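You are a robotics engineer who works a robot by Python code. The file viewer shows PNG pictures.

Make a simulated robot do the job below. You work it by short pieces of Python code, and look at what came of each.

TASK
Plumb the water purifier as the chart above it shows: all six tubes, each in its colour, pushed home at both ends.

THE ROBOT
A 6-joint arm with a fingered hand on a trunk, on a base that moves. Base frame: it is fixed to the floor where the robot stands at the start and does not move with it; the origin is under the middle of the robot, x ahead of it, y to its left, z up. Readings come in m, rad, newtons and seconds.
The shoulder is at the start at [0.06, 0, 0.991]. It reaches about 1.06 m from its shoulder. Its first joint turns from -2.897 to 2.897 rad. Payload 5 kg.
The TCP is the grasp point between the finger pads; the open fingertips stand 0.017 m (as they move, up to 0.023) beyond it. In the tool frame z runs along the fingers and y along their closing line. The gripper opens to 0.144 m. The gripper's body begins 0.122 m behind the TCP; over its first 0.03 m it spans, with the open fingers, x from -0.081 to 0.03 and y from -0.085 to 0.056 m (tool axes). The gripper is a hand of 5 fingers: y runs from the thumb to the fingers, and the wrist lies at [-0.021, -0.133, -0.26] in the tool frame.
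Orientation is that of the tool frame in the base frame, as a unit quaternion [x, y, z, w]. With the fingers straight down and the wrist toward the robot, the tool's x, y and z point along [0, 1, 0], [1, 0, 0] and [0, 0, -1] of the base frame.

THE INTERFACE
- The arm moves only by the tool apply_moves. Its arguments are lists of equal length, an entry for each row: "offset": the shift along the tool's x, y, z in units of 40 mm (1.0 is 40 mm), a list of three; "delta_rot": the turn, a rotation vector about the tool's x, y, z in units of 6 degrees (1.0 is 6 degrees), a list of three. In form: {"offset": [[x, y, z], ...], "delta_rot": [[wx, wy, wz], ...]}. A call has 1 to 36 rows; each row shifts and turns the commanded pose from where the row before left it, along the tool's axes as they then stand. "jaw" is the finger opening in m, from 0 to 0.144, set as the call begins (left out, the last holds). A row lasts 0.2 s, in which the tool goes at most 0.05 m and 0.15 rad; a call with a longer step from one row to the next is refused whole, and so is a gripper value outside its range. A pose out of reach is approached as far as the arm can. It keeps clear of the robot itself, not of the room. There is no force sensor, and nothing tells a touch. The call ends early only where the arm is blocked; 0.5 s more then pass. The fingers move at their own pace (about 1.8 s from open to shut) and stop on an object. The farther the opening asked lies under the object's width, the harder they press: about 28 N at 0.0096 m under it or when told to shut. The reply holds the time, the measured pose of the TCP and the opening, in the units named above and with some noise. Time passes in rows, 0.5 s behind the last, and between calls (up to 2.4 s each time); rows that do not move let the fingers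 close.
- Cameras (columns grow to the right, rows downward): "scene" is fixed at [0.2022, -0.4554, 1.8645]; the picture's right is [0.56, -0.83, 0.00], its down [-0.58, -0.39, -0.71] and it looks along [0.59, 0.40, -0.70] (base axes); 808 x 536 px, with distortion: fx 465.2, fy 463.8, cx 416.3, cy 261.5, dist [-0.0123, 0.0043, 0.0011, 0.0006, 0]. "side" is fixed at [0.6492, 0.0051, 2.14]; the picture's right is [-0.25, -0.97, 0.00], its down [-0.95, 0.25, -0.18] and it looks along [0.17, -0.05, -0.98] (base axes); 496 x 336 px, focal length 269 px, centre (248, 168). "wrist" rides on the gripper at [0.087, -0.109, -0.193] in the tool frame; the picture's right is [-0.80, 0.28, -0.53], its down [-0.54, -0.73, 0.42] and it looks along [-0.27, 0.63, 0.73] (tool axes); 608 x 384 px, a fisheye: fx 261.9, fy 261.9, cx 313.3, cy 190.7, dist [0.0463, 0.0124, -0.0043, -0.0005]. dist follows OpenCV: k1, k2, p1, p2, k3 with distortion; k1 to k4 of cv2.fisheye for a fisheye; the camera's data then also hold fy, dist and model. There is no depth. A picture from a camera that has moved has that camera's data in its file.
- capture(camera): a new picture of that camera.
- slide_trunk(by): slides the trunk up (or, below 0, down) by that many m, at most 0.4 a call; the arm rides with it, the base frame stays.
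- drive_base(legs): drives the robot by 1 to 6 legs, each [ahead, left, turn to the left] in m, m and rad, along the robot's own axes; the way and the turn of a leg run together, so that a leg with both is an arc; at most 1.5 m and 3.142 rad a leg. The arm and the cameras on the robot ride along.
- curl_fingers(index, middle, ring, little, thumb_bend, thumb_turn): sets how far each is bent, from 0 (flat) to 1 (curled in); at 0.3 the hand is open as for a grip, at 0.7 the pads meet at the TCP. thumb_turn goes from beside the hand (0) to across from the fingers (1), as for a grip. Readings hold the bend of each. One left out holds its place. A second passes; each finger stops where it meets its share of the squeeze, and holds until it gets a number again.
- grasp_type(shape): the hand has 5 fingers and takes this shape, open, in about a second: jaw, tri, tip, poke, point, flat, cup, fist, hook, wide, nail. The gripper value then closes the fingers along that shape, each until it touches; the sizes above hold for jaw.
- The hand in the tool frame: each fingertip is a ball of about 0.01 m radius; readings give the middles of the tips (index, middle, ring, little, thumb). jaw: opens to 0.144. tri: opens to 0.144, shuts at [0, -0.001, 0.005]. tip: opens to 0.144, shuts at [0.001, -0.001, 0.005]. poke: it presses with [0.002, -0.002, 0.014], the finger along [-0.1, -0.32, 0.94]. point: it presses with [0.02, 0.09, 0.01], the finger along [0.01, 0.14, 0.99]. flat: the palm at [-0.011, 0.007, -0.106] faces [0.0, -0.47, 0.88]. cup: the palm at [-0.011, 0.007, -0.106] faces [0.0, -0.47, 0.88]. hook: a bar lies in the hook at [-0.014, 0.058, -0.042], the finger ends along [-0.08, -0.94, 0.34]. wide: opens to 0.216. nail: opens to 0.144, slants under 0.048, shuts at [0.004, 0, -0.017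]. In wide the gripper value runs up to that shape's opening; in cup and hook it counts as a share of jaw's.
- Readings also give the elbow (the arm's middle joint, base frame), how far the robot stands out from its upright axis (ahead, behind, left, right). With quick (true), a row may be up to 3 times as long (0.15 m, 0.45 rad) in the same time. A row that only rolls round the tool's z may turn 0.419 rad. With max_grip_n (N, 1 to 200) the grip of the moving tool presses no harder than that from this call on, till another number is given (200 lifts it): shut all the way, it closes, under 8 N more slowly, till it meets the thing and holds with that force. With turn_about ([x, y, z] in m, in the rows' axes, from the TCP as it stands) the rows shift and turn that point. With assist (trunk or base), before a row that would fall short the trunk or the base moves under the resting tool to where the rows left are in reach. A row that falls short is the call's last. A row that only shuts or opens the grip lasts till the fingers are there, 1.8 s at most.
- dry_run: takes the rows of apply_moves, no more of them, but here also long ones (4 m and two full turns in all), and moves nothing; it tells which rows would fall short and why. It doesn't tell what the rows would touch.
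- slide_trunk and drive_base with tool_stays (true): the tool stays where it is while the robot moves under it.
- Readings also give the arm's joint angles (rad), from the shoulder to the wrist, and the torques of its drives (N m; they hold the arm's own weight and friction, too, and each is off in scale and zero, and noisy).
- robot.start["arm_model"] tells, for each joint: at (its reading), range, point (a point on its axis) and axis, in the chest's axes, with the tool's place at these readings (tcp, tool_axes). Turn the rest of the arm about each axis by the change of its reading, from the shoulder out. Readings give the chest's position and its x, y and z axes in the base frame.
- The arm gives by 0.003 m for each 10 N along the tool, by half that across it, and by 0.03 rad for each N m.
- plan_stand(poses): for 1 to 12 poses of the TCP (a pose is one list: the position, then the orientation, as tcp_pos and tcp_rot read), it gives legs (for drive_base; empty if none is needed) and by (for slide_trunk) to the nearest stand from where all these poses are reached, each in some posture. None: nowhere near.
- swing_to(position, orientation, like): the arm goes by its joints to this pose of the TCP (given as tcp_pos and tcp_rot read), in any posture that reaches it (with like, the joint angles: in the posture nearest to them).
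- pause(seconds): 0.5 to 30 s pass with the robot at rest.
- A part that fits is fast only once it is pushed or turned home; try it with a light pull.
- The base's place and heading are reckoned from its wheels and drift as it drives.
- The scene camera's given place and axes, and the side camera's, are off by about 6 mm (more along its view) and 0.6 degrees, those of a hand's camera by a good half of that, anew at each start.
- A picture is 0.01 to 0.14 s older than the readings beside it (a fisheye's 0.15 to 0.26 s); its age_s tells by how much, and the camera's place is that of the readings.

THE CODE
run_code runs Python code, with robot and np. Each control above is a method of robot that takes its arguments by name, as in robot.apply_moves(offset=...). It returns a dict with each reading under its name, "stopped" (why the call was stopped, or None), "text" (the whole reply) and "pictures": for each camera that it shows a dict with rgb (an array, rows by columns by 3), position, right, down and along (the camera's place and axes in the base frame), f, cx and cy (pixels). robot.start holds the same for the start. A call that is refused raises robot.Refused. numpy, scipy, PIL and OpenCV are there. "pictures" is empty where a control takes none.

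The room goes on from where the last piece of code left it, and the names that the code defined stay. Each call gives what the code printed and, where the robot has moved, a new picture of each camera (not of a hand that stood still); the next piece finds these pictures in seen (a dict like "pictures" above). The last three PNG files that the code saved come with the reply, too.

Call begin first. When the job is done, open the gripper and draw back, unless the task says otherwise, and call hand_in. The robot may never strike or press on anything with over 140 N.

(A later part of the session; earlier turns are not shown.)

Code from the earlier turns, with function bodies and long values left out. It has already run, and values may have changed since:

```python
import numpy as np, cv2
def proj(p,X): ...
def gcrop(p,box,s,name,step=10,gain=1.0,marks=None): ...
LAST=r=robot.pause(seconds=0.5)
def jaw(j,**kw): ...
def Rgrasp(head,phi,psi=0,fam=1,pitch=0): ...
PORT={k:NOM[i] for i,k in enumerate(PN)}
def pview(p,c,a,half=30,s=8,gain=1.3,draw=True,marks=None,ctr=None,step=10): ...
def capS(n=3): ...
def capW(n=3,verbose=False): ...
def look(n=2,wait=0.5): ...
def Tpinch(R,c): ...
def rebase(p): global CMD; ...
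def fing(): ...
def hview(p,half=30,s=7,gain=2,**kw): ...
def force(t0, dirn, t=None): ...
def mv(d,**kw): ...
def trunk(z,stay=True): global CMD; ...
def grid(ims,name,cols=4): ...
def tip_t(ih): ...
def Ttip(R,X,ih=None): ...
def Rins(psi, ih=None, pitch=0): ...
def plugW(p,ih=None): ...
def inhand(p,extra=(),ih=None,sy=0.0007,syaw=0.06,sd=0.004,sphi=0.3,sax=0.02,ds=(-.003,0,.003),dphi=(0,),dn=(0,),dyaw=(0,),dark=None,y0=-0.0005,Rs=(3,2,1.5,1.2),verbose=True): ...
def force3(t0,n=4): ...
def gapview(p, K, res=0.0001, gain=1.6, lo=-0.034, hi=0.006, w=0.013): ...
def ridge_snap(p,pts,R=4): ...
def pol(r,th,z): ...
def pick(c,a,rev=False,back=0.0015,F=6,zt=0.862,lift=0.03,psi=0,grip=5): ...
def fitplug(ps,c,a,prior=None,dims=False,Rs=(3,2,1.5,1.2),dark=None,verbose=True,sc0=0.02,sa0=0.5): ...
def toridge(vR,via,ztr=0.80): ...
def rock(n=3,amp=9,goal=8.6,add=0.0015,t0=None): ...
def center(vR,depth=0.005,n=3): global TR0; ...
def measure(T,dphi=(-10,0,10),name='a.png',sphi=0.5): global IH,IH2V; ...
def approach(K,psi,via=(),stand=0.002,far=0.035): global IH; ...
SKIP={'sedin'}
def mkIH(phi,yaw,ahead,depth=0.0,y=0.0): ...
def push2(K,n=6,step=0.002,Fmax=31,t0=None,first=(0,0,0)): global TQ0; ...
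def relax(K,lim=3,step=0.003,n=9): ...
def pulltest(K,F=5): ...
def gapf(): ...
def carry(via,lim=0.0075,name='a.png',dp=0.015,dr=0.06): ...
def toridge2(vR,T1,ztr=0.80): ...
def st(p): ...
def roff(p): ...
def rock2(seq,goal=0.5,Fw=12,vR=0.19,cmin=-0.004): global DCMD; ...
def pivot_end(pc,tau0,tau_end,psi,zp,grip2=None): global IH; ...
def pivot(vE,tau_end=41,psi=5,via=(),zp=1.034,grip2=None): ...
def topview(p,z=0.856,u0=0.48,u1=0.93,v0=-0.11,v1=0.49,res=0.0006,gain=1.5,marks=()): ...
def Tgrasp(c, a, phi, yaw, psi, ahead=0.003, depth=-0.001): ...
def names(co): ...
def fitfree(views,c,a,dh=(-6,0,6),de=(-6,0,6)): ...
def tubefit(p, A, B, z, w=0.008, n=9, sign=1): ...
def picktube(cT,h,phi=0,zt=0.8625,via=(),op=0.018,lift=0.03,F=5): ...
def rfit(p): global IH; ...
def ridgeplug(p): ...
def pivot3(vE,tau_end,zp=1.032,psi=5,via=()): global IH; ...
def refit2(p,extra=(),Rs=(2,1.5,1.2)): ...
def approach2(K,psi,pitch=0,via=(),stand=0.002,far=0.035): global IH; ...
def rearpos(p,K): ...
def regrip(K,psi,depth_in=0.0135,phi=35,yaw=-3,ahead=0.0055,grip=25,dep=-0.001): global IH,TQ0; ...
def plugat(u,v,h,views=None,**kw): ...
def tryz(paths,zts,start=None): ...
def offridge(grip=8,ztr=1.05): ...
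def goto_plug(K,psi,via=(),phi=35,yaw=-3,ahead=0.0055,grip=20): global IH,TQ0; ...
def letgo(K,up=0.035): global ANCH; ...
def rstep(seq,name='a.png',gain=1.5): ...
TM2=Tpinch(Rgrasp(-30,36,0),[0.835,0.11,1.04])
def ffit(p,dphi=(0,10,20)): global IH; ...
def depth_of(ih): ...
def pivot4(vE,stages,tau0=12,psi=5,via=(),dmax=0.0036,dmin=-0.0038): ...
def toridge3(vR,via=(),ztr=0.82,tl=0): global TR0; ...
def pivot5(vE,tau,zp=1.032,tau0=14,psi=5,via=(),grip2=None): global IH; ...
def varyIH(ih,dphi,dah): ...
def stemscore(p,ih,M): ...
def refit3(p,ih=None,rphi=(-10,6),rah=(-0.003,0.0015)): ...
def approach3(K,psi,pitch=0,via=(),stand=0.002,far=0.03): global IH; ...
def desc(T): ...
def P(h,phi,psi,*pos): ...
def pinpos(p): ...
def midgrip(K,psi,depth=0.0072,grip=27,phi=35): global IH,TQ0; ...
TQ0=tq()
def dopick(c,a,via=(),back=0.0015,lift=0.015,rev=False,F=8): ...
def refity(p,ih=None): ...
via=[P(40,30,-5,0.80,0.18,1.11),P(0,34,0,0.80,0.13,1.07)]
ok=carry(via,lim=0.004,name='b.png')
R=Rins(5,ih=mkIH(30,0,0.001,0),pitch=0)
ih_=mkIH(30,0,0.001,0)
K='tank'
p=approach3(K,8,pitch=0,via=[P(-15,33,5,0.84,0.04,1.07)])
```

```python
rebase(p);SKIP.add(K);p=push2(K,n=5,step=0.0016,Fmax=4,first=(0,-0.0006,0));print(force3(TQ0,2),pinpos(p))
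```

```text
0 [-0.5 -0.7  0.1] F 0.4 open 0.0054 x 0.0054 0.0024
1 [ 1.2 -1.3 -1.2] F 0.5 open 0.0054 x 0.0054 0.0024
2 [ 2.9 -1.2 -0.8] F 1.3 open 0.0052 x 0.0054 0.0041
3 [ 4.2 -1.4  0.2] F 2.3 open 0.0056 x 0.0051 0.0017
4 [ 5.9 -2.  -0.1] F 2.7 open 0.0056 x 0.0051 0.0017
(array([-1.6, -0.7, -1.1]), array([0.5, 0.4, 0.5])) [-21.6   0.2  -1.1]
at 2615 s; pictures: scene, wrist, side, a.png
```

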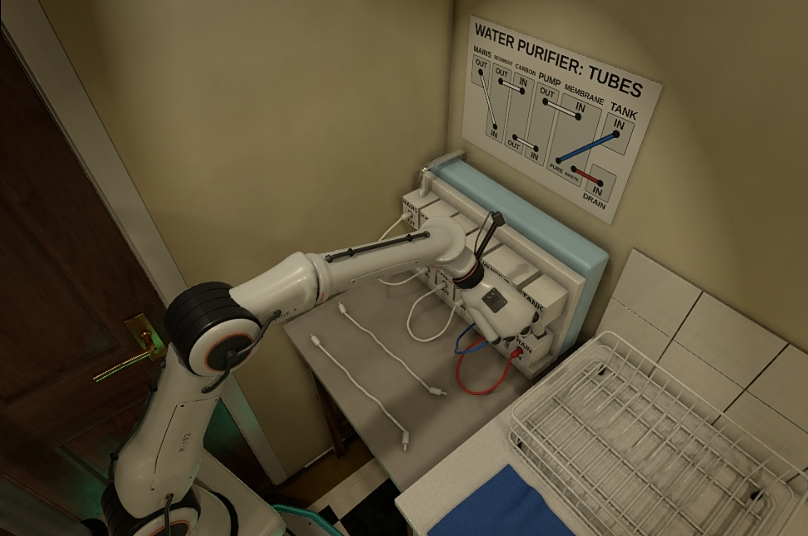

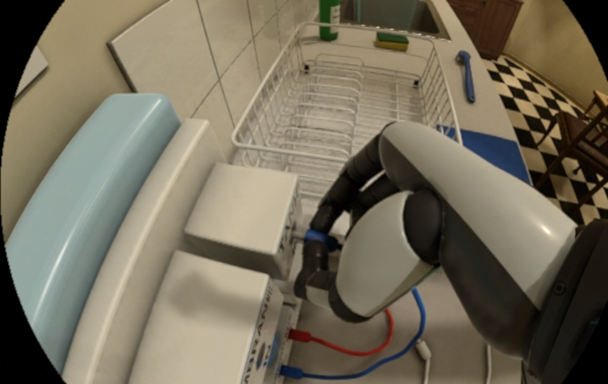

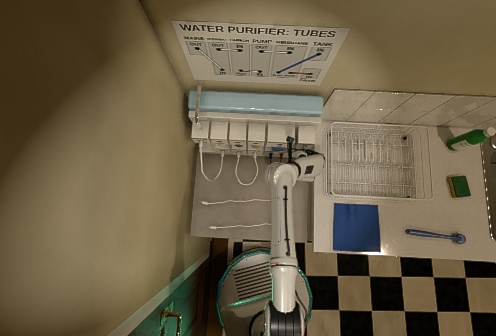

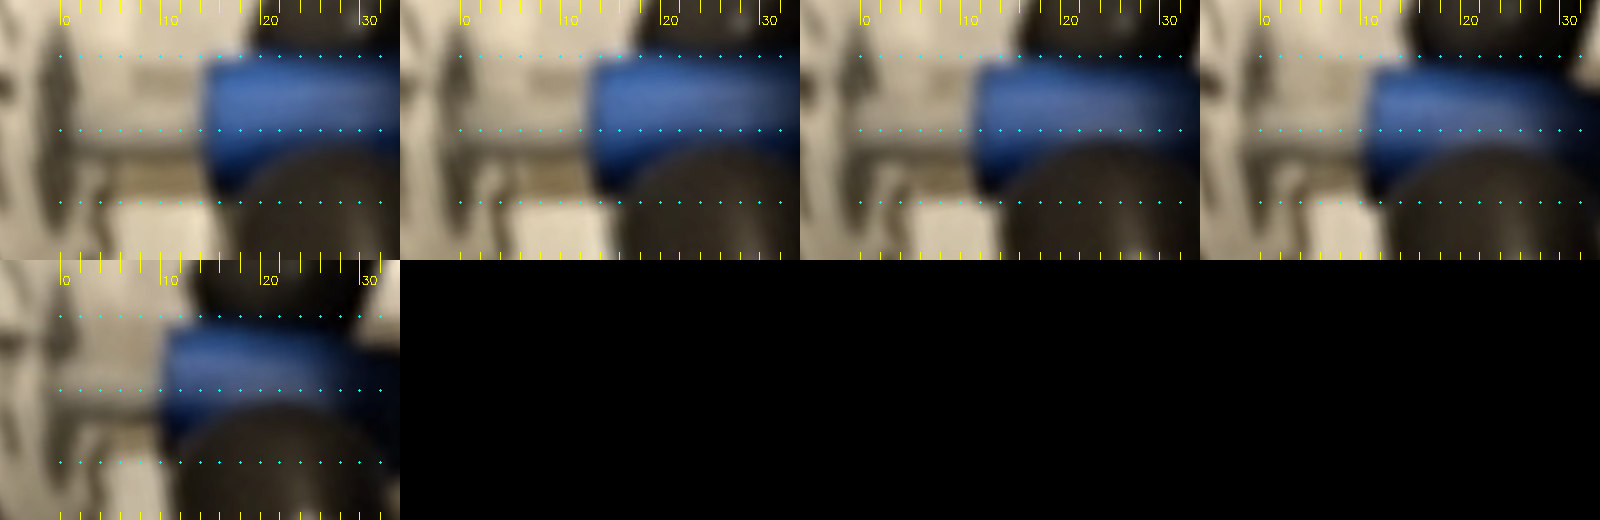

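```python
p=capW(4);ps=capS(6);print(fing(),'%.1f'%gapf(),pinpos(p));cs=proj(ps,PORT[K])
grid([gapview(p,K,res=0.00007,lo=-0.046,w=0.016),pview(p,*plugW(p),34,7,gain=1.8,draw=False),gcrop(ps,(cs[0]-30,cs[1]-22,cs[0]+14,cs[1]+22),10,None,gain=1.5)],'a.png',3)
```

```text
open 0.0056 idx [0.0051, 0.0129, -0.0159] th [0.0017, -0.0125, -0.0179] tq [-1.06, -30.64, -1.04, -16.53, -2.18, -1.59, -0.07] 5.4 [-21.5   0.2  -1.2]
at 2622 s; pictures: a.png
```

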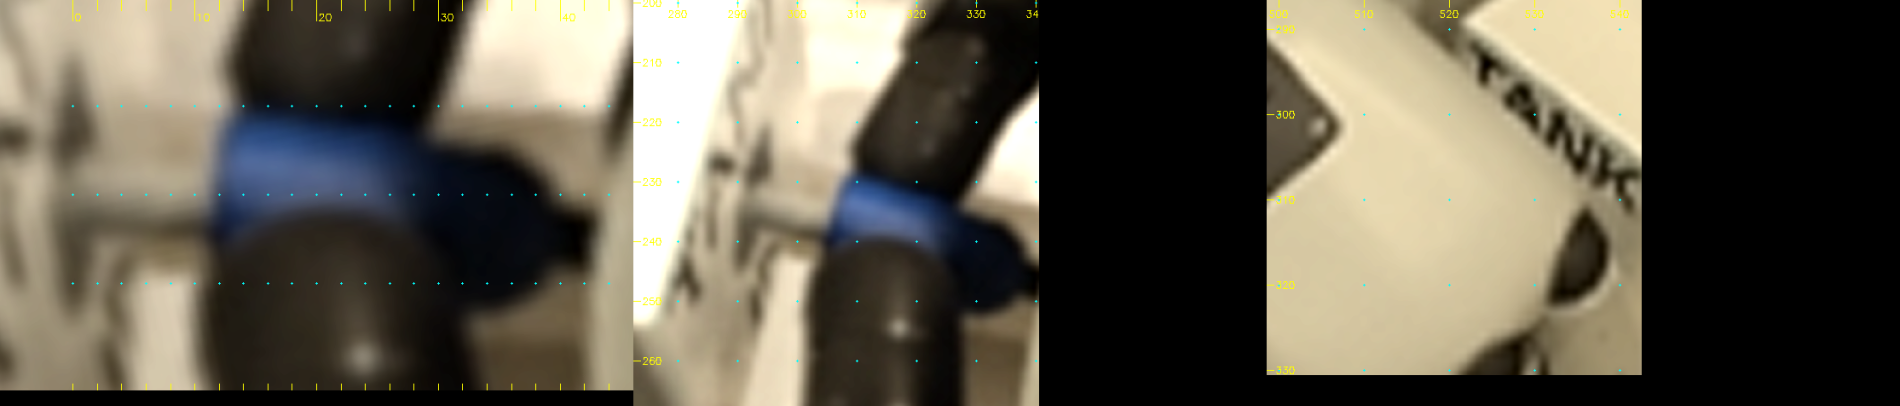

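```python
mv([0.0,0,0.0035],dp=0.002);p=look(2,0.5);print(fing(),'%.1f'%gapf(),pinpos(p),force(TQ0,[-1,0,0]))
grid([gapview(p,K,res=0.00007,lo=-0.046,w=0.016,gain=2),pview(p,*plugW(p),34,7,gain=1.8,draw=False)],'a.png',3)
```

```text
open 0.0054 idx [0.0054, 0.0123, -0.0165] th [0.0017, -0.0125, -0.0179] tq [-0.42, -30.34, -1.12, -16.66, -2.17, -1.59, -0.09] 4.8 [-22.6   0.7   2. ] 2.342848203307129
at 2624 s; pictures: scene, wrist, side, a.png
```

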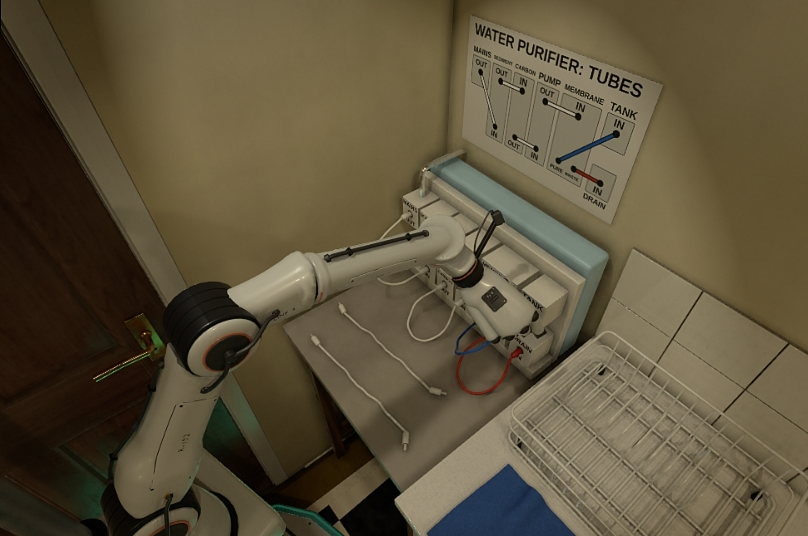

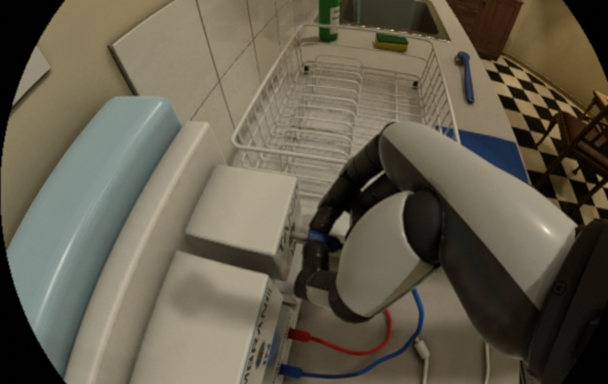

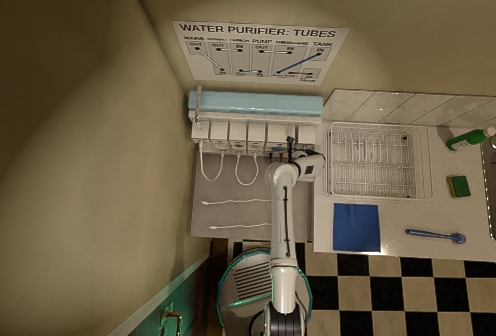

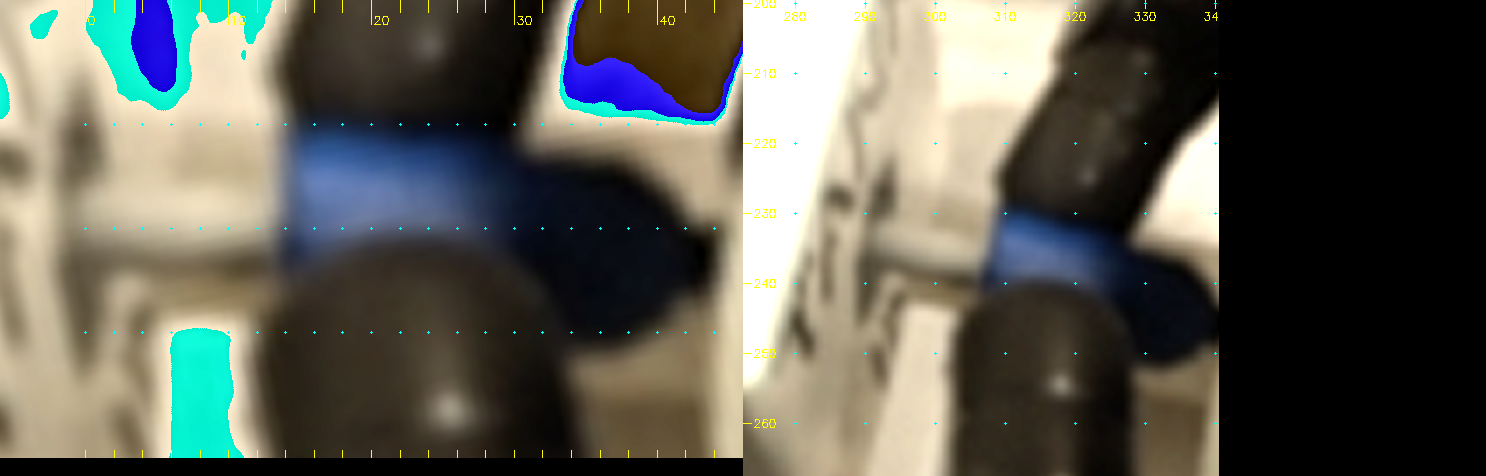

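```python
SKIP.discard(K);mv([-0.012,0,0],dp=0.004);p=look(2);rebase(p);im0=hview(p,34,5,gain=1.5);print(fing(),'%.1f'%gapf())
mv([-0.02,0,0],dp=0.008)
ok=carry([P(-15,34,5,0.84,0.04,1.07)],lim=0.002,name='b.png')
IH=mkIH(31,-3,-0.0045,0.003,0.001);p=measure(TM2);grid([im0,hview(p,34,5,gain=1.5)],'b.png')
```

```text
open 0.0054 idx [0.0054, 0.0123, -0.0165] th [0.0017, -0.0125, -0.0179] tq [0.57, -28.9, -1.27, -15.69, -2.13, -1.12, -0.06] 4.8
open 0.0054 gap 4.8 [0.847 0.039 1.054]
open 0.0056 idx [0.0054, 0.0123, -0.0165] th [0.0031, -0.0125, -0.0175] tq [-0.19, -31.32, -1.13, -13.36, -2.54, -0.45, -0.02] ports 3
in hand c [ -1.3   1.2 -14.9] phi 24.1 yaw -3.3 depth 3.9 ahead -3.6 score 60.3
at 2630 s; pictures: scene, wrist, side, a.png, b.png
```

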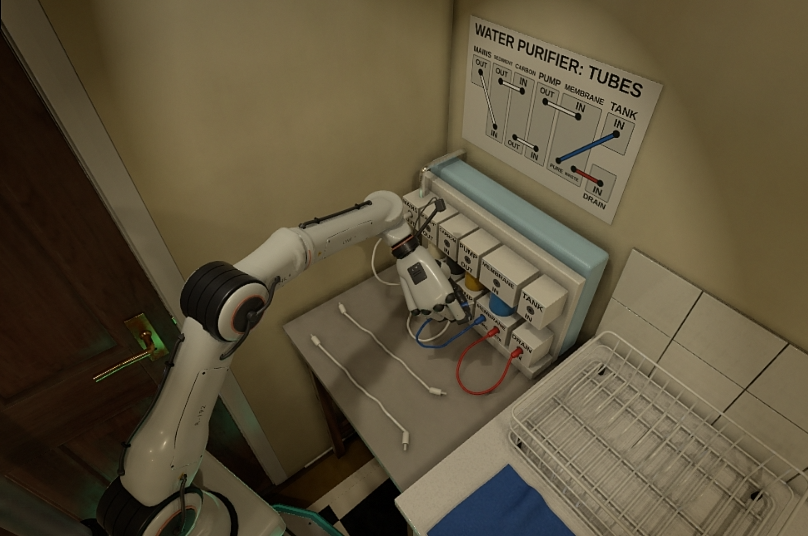

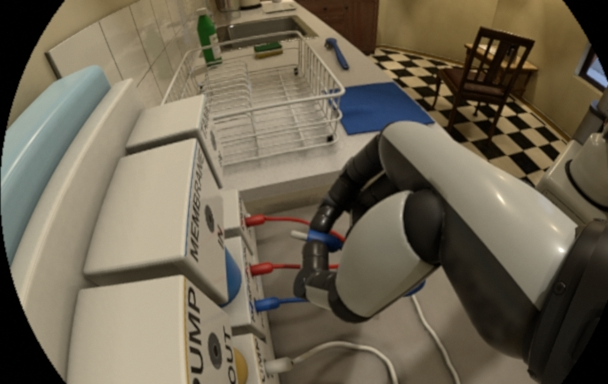

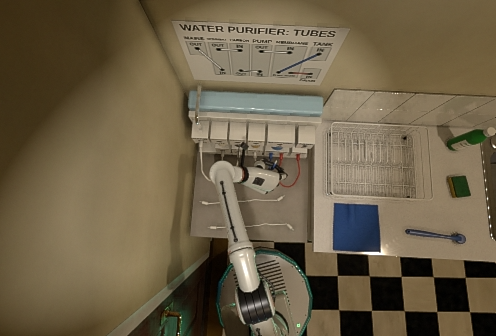

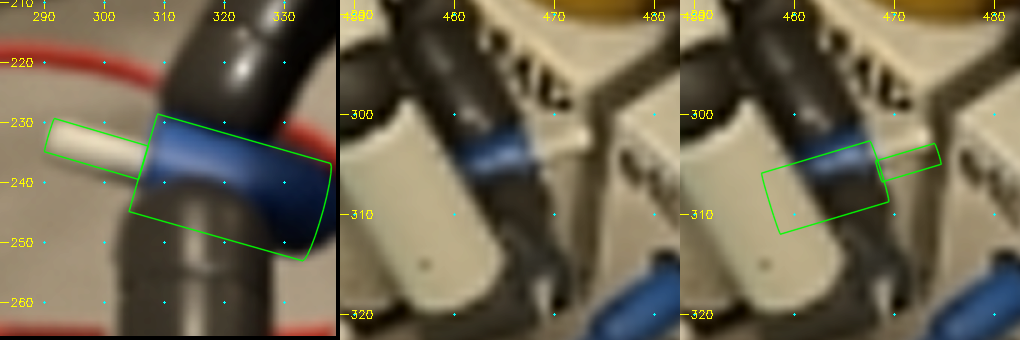

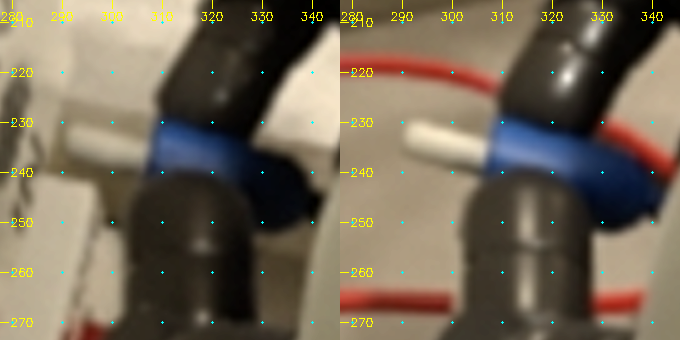

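```python
p=capW(4);ps=capS(10);ims=[]
for g in [mkIH(28,-3,-0.005,0.001,0.0),mkIH(22,-3,-0.005,0.0,-0.001)]:
    ih,c,a=inhand(p,[ps],ih=g,dphi=(-5,0,5),ds=(-0.001,0.001),dn=(-0.001,0.001),sphi=0.5,syaw=0.2,sy=0.002,Rs=(1.5,1.2,1.0))
    ims+=[pview(p,c,a,28,8,gain=1.4),pview(ps,c,a,11,20,gain=1.5,ctr=(466,304),step=5)]
ims+=[pview(p,c,a,28,8,gain=1.4,draw=False),pview(ps,c,a,11,20,gain=1.5,ctr=(466,304),draw=False,step=5)]
grid([ims[i] for i in (0,2,4,1,3,5)],'a.png',3)
```

```text
in hand c [ -0.6  -0.5 -17.8] phi 21.0 yaw -5.0 depth 0.7 ahead -4.1 score 64.3
in hand c [  0.1  -1.3 -18.9] phi 23.7 yaw -2.9 depth -0.3 ahead -3.9 score 65.0
at 2630 s; pictures: a.png
```

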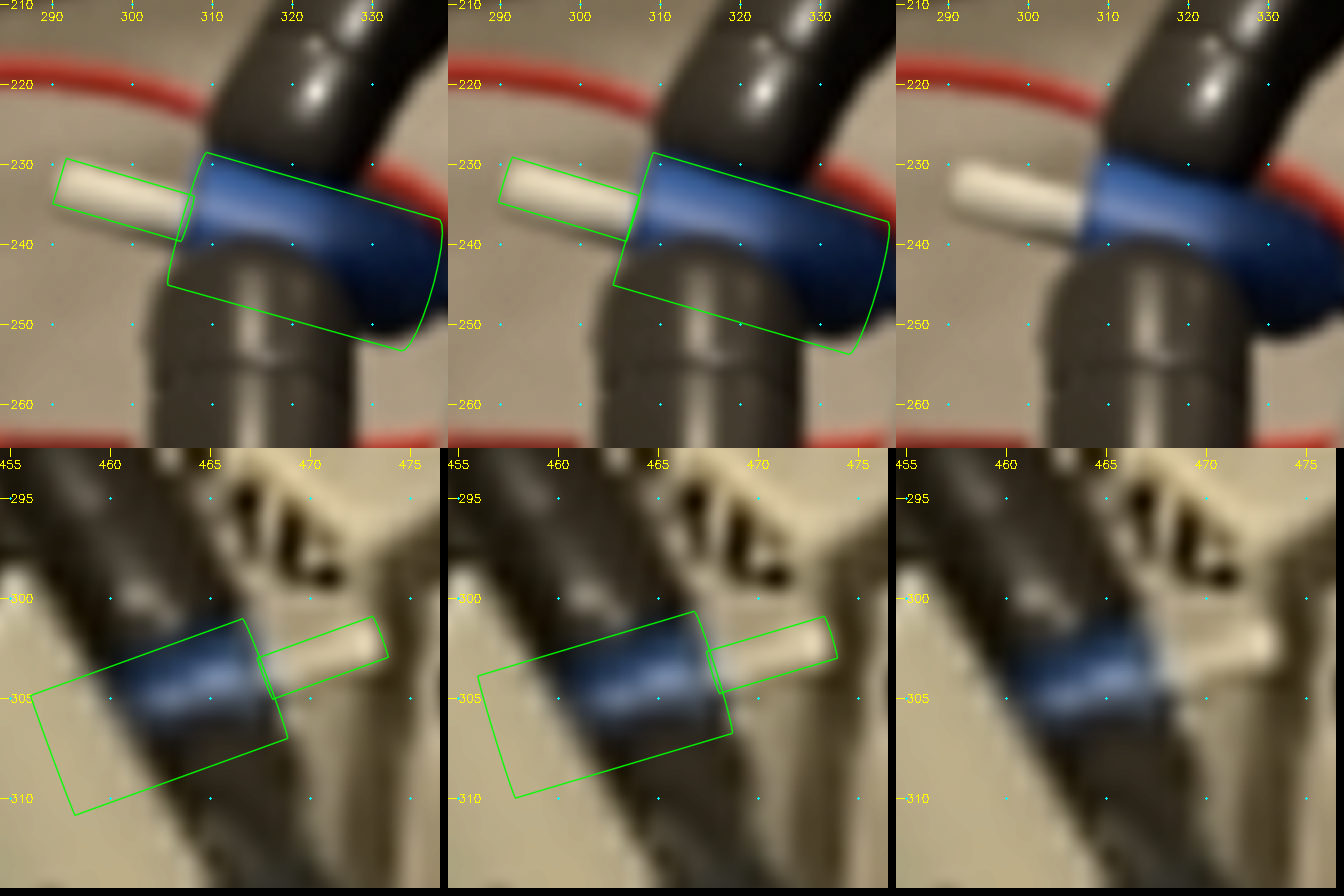

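```python
IH=IH2V=ih
p=approach3(K,-10,pitch=5,via=[P(-15,32,-3,0.84,0.04,1.07)],stand=0.003)
```

```text
{'err': np.float64(0.0), 'margin': np.float64(0.75), 'maxdq': np.float64(0.09), 'minq6': np.float64(1.3), 'q': array([ 0.19,  0.58,  1.32, -1.39,  1.33,  1.93]), 'tips': (0.0027, 'ttip', 'pur', 8), 'body': (0.0053, 'tIP', 'pur', 8)}
tether 0.194
stem fit dphi 6.0 dahead -0.0 score 163
servo 0 left mm [-0.3 -0.4  0.1] deg [0.16 0.17 0.21] ports 1
stem fit dphi 4.5 dahead 0.3 score 181
servo 3 left mm [ 0.7 -0.7  0.5] deg [0.14 0.21 0.14] ports 1
locate [('memin', 0.96)] corr mm [ 0.8  1.3 -0.5] deg [-0.03  0.01 -0.02] res [0.2]
tip-port [-3.7  0.7 -0.4] pitch 0.8 open 0.0051 idx [0.0066, 0.0118, -0.0166] th [0.0021, -0.0144, -0.0178] tq [-0.82, -30.54, -1.08, -15.24, -2.83, -0.76, -0.06]
at 2639 s; pictures: scene, wrist, side, a.png, b.png
```

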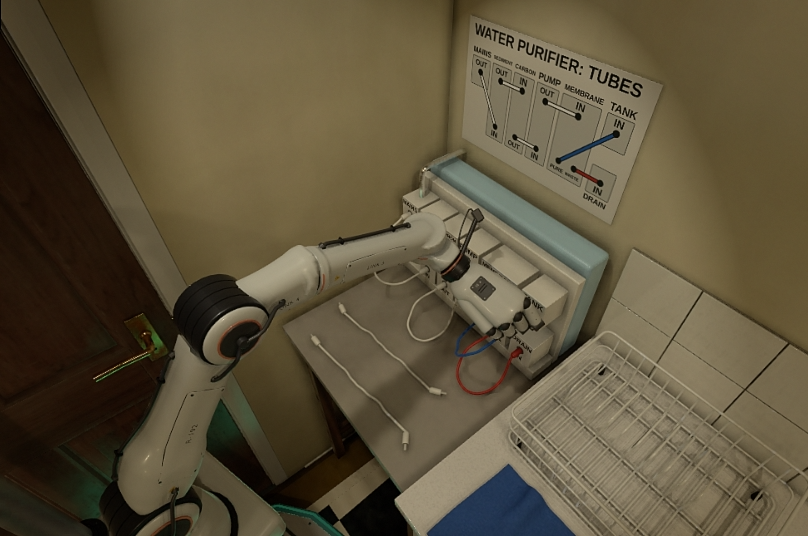

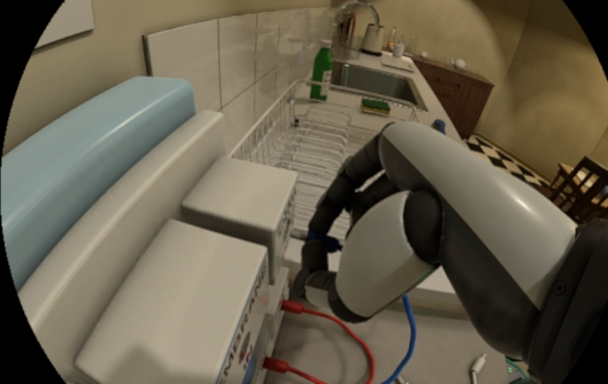

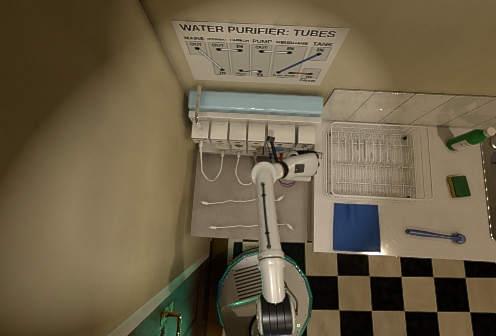

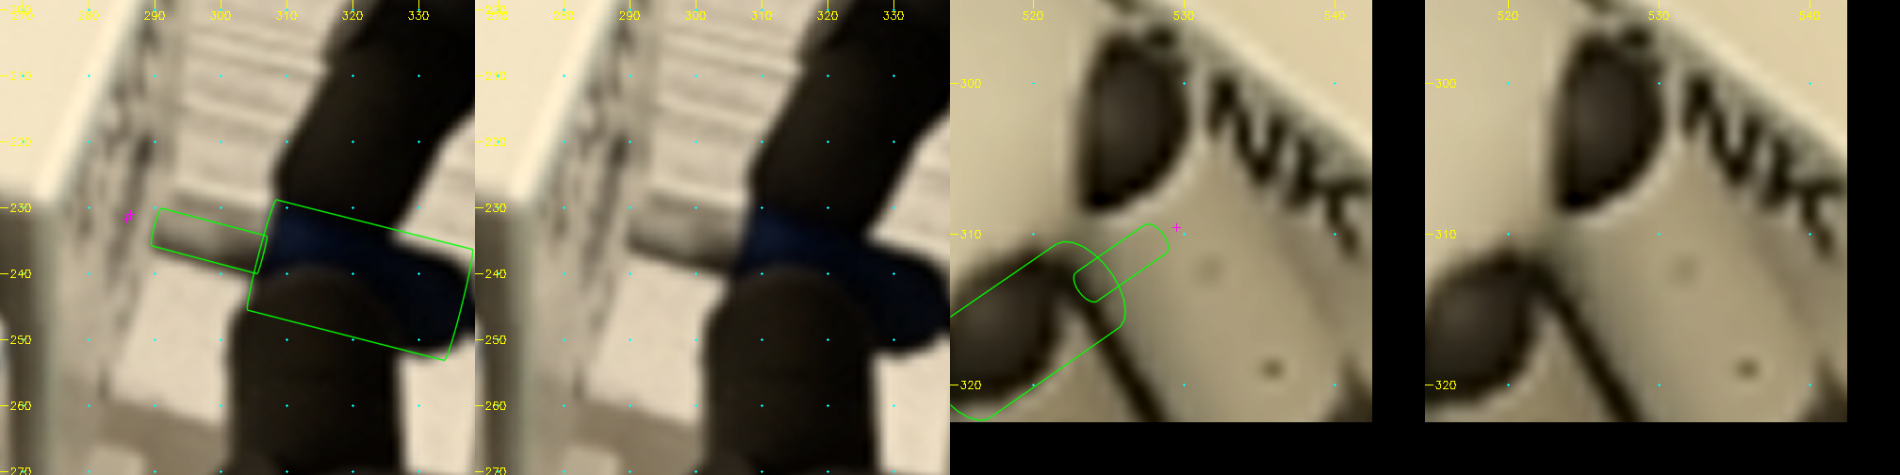

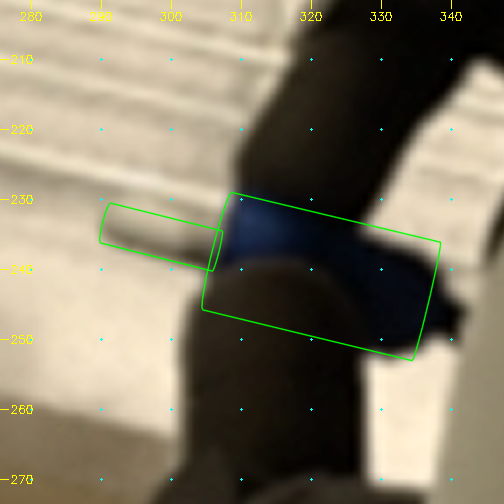

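```python
rebase(p);SKIP.add(K);p=push2(K,n=5,step=0.0013,Fmax=2.5,first=(0,-0.0009,0.0003));print(force3(TQ0,2),pinpos(p));grid([gapview(p,K,res=0.00007,lo=-0.046,w=0.016,gain=1.5)],'b.png')
```

```text
0 [-3.8 -1.  -0.2] F -0.2 open 0.0051 x 0.0066 0.0021
1 [-2.1 -0.8  0.4] F -0.5 open 0.0047 x 0.0056 0.0021
2 [-1.1 -0.3 -0.2] F -0.5 open 0.0047 x 0.0056 0.0021
3 [-0.   0.1  0.3] F -0.1 open 0.0047 x 0.0056 0.0021
4 [ 1.1 -0.2  0.1] F -0.2 open 0.0047 x 0.0056 0.0021
(array([0. , 0.6, 0.1]), array([0.4, 0.4, 0.4])) [-22.2  -0.9  -0.4]
at 2646 s; pictures: scene, wrist, side, a.png, b.png
```

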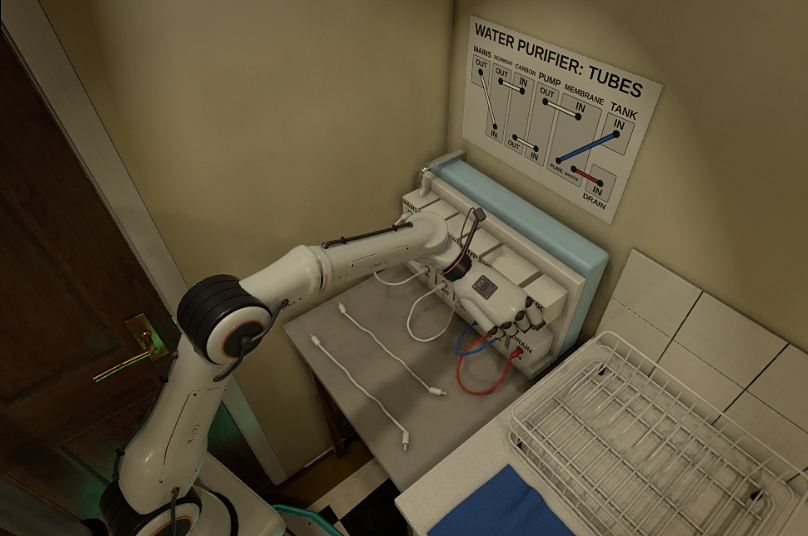

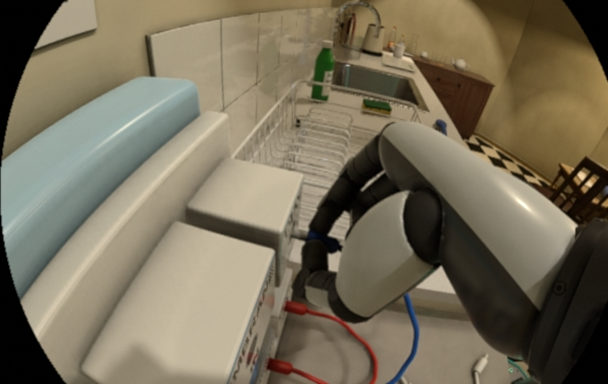

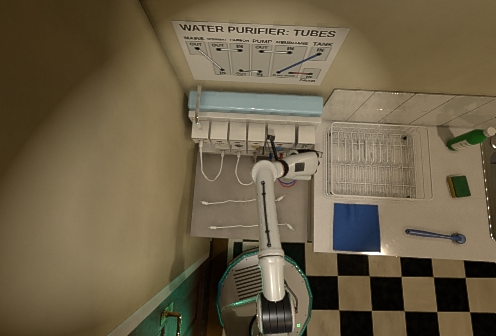

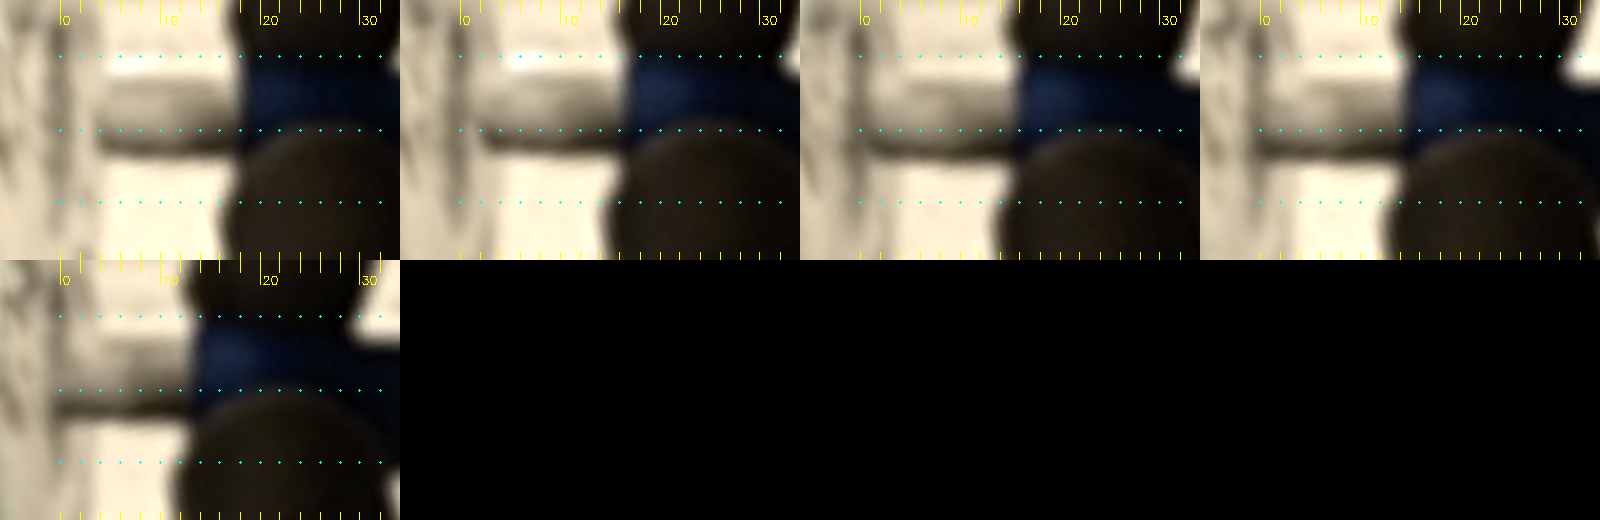

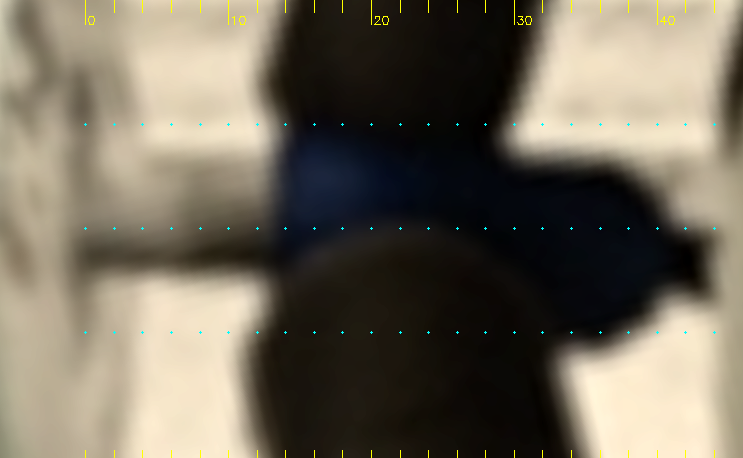

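```python
def push3(K,steps,Fmax):
    ims=[]
    for d in steps:
        mv(np.array(d)/1000,dp=0.004,minclr=-0.03,tipclr=-0.03);p=look(2);f=force(TQ0,[-1,0,0])
        print(pinpos(p),'F %.1f'%f,'open',LAST['opening'],'x',LAST['fingertips'][0][0],LAST['fingertips'][4][0]);ims.append(gapview(p,K,lo=-0.044,gain=1.5))
        if f>Fmax:break
    grid(ims[-8:],'a.png',3);return p
p=push3(K,[(1.3,0,0),(1.3,0,0.3),(1.3,0,0.5)],2.3);print(force3(TQ0,2))
```

```text
[-18.9  -1.3   1.3] F 1.4 open 0.0046 x 0.0056 0.0021
[-19.2  -2.1  -0.3] F 2.4 open 0.0046 x 0.0056 0.0017
(array([-2. ,  0.3, -0.7]), array([0.4, 0.4, 0.4]))
at 2650 s; pictures: scene, wrist, side, a.png
```

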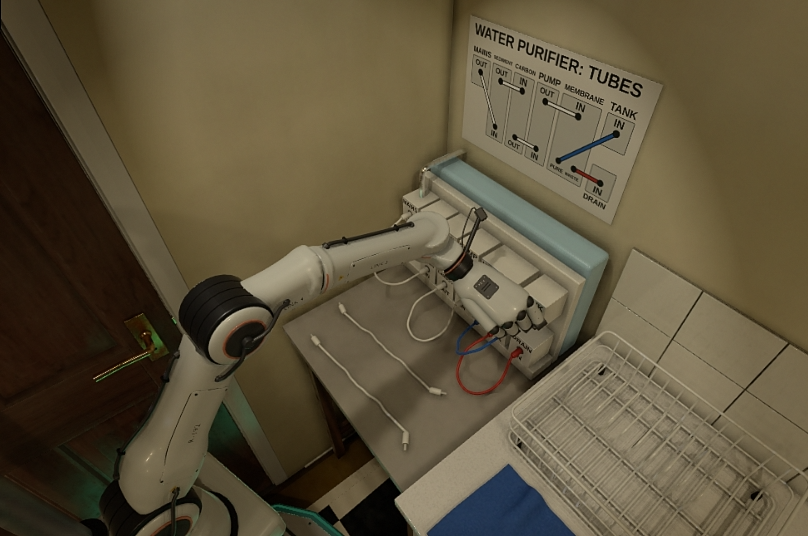

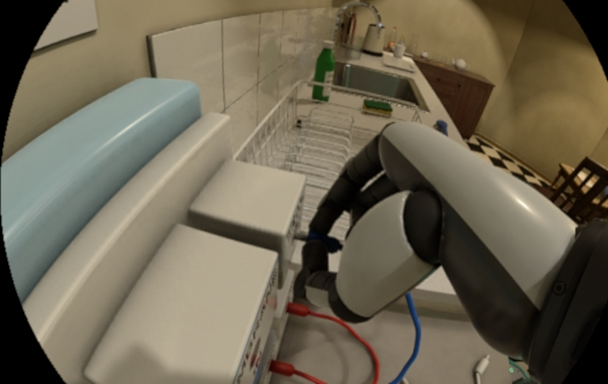

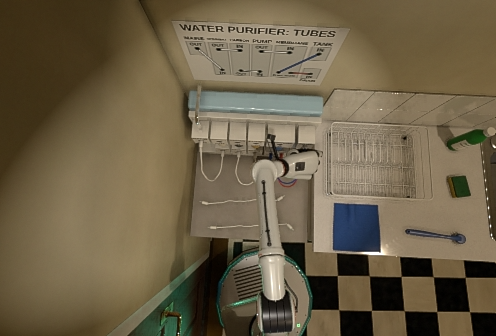

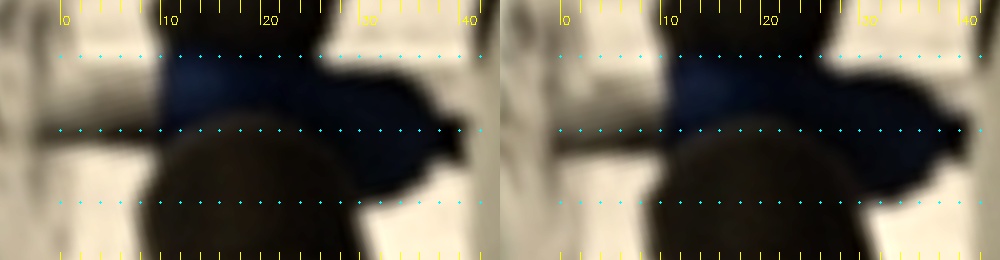

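```python
SKIP.add('memin')
jaw(0.0,max_grip_n=15);p=look(2,0.7);print(fing(),force3(TQ0,2));im0=gapview(p,K,lo=-0.044,gain=1.5)
ims=[im0]
for d in [(0.3,0,-1.1),(0.6,0,-0.6)]:
    mv(np.array(d)/1000,dp=0.002,minclr=-0.03,tipclr=-0.03);p=look(2);print(pinpos(p),force3(TQ0,2)[0],LAST['opening']);ims.append(gapview(p,K,lo=-0.044,gain=1.5))
grid(ims,'a.png',3)
```

```text
open 0.0046 idx [0.0056, 0.012, -0.0156] th [0.0017, -0.0133, -0.0186] tq [-0.7, -31.69, -1.32, -16.71, -3.18, -1.15, -0.01] (array([-1.6,  0.2, -0.9]), array([0.4, 0.4, 0.4]))
[-17.9  -2.7  -0.1] [-2.9 -0.2  0. ] 0.0046
[-17.9  -1.8  -1.9] [-4.1 -0.8  0.7] 0.0049
at 2656 s; pictures: scene, wrist, side, a.png
```

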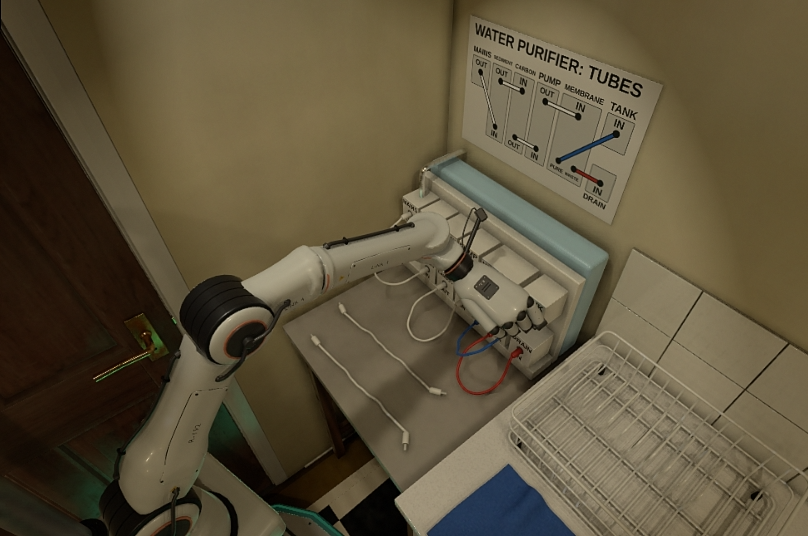

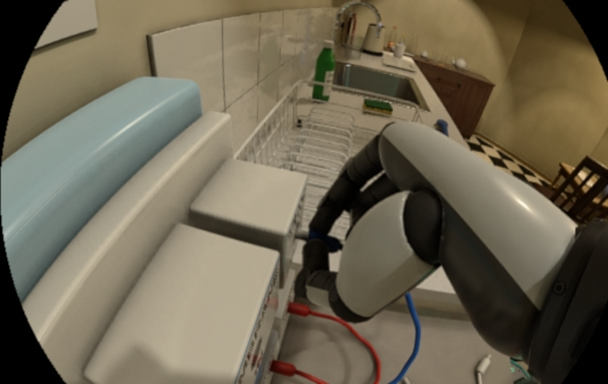

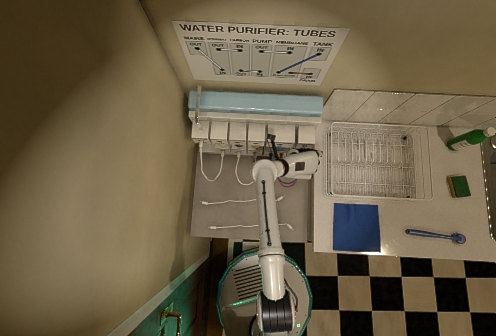

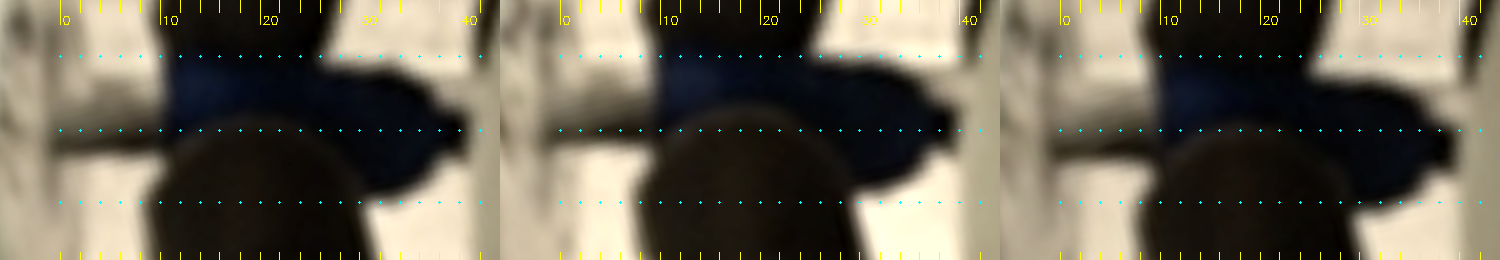

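```python
p=capW(6)
g=p['rgb'].astype(np.float32)/255;g=(g**0.5*255).astype(np.uint8)
P_=np.array([PORT[K]+[-s,0,0] for s in np.arange(0,0.045,0.005)])
grid([gcrop(g,(278,208,346,262),14,None,marks=proj(p,P_)),gcrop(p,(278,208,320,262),14,None,gain=1.5)],'a.png',2)
```

```text
at 2656 s; pictures: a.png
```

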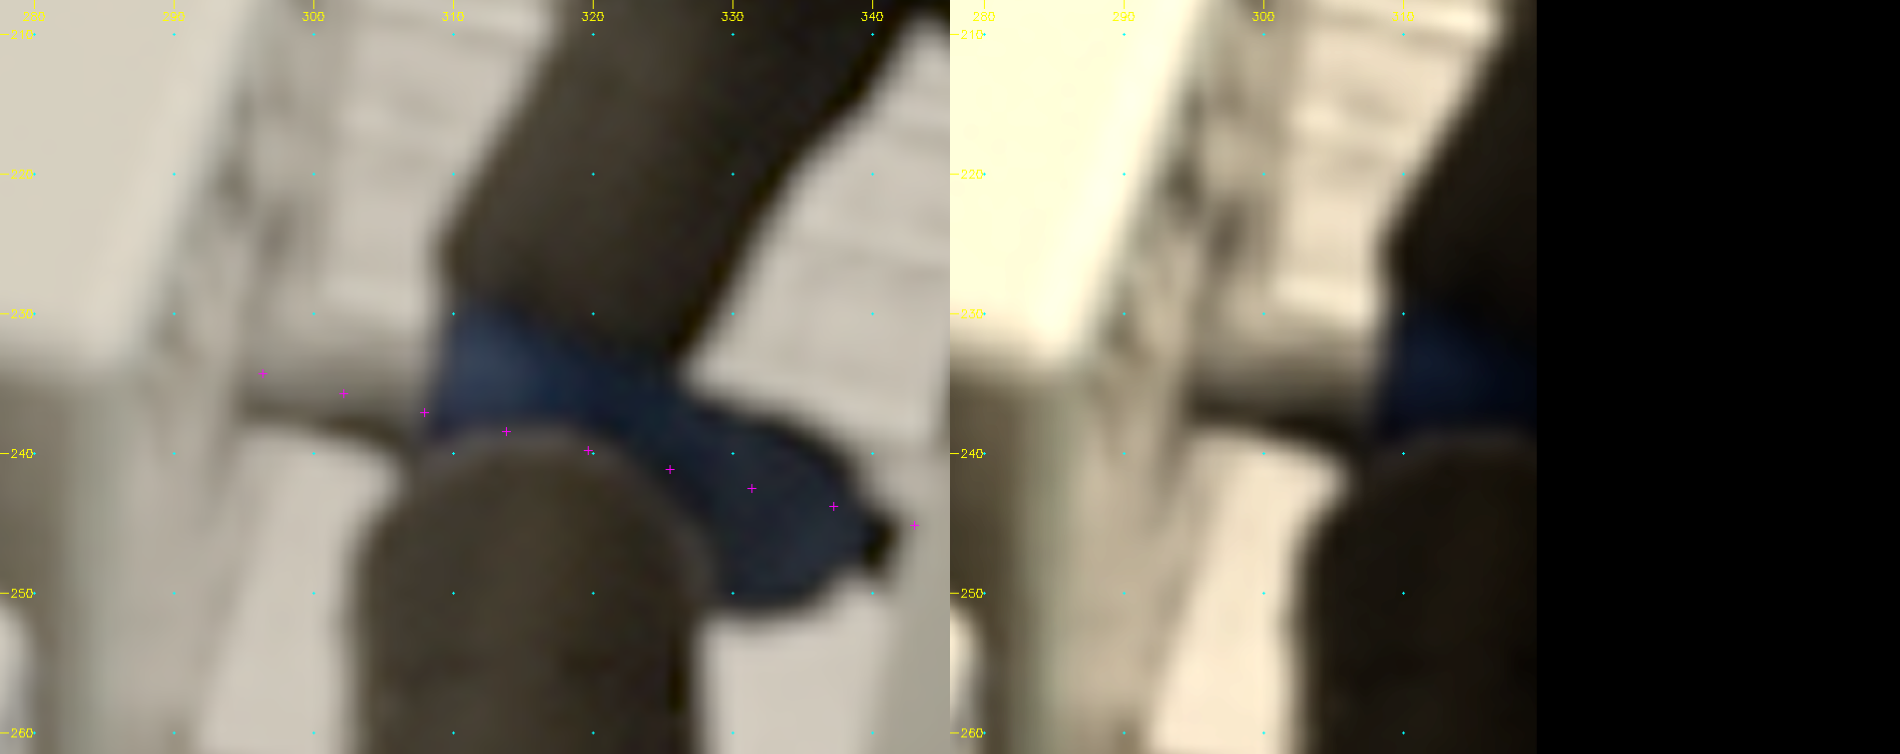

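```python
def rawv(p,s=7):
    g=p['rgb'].astype(np.float32)/255;g=(g**0.6*255).astype(np.uint8);return gcrop(g,(278,208,346,262),s,None)
def wig(ds,Fmax=9):
    ims=[]
    for d in ds:
        mv(np.array(d)/1000,dp=0.002,minclr=-0.03,tipclr=-0.03);p=look(3);F=force3(TQ0,1)[0];print(d,pinpos(p),F,LAST['opening']);ims.append(rawv(p))
        if -F[0]>Fmax:break
    grid(ims,'a.png',4);return p
p=wig([(0,-1.0,0.6),(0.5,-0.7,0.4),(0.8,0,0)])
```

```text
(0, -1.0, 0.6) [-18.   -2.   -1.6] [-2.8  0.6 -0.5] 0.0047
(0.5, -0.7, 0.4) [-16.9  -3.2  -0.5] [-5.1  1.2 -0.9] 0.0046
(0.8, 0, 0) [-16.8  -3.   -0.3] [-6.1  1.4 -0.2] 0.0047
at 2660 s; pictures: scene, wrist, side, a.png
```

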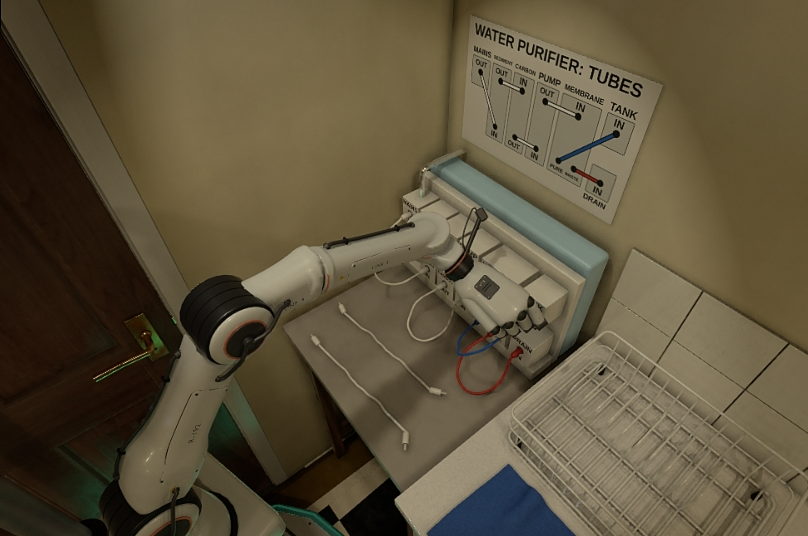

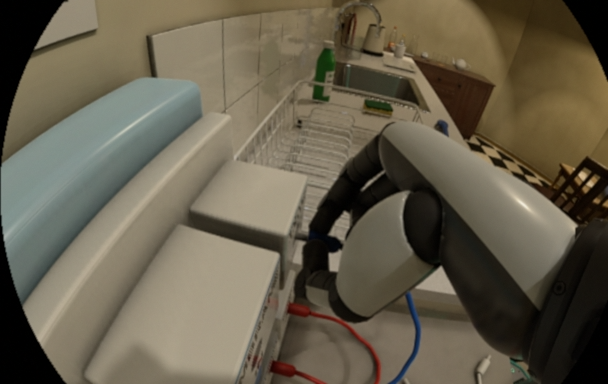

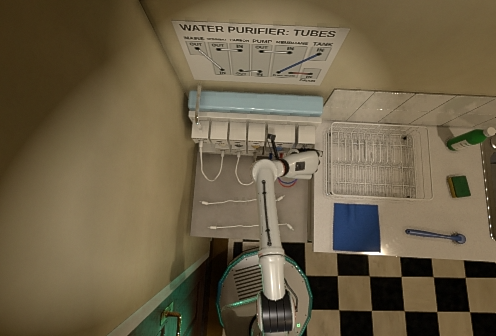

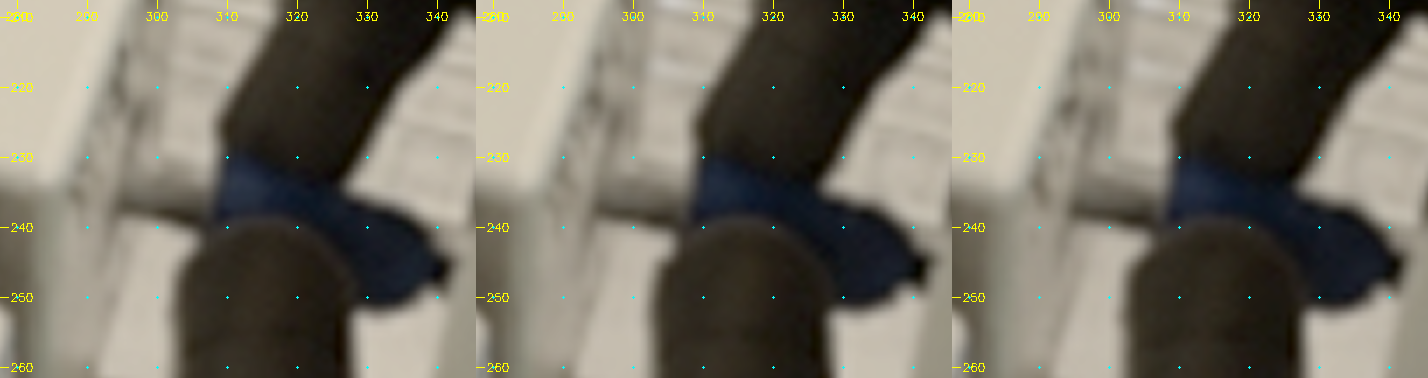

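```python
p=wig([(-0.8,0.9,0.8),(0,0.6,1.0),(0,0.0,0.8)])
```

```text
(-0.8, 0.9, 0.8) [-16.9  -2.7  -0.2] [-4.8  0.5  0. ] 0.0046
(0, 0.6, 1.0) [-18.3  -1.4  -0.6] [-5.2  0.8 -0.5] 0.0045
(0, 0.0, 0.8) [-18.3  -1.2  -0.1] [-4.2  0.1 -1.5] 0.0043
at 2665 s; pictures: scene, wrist, side, a.png
```

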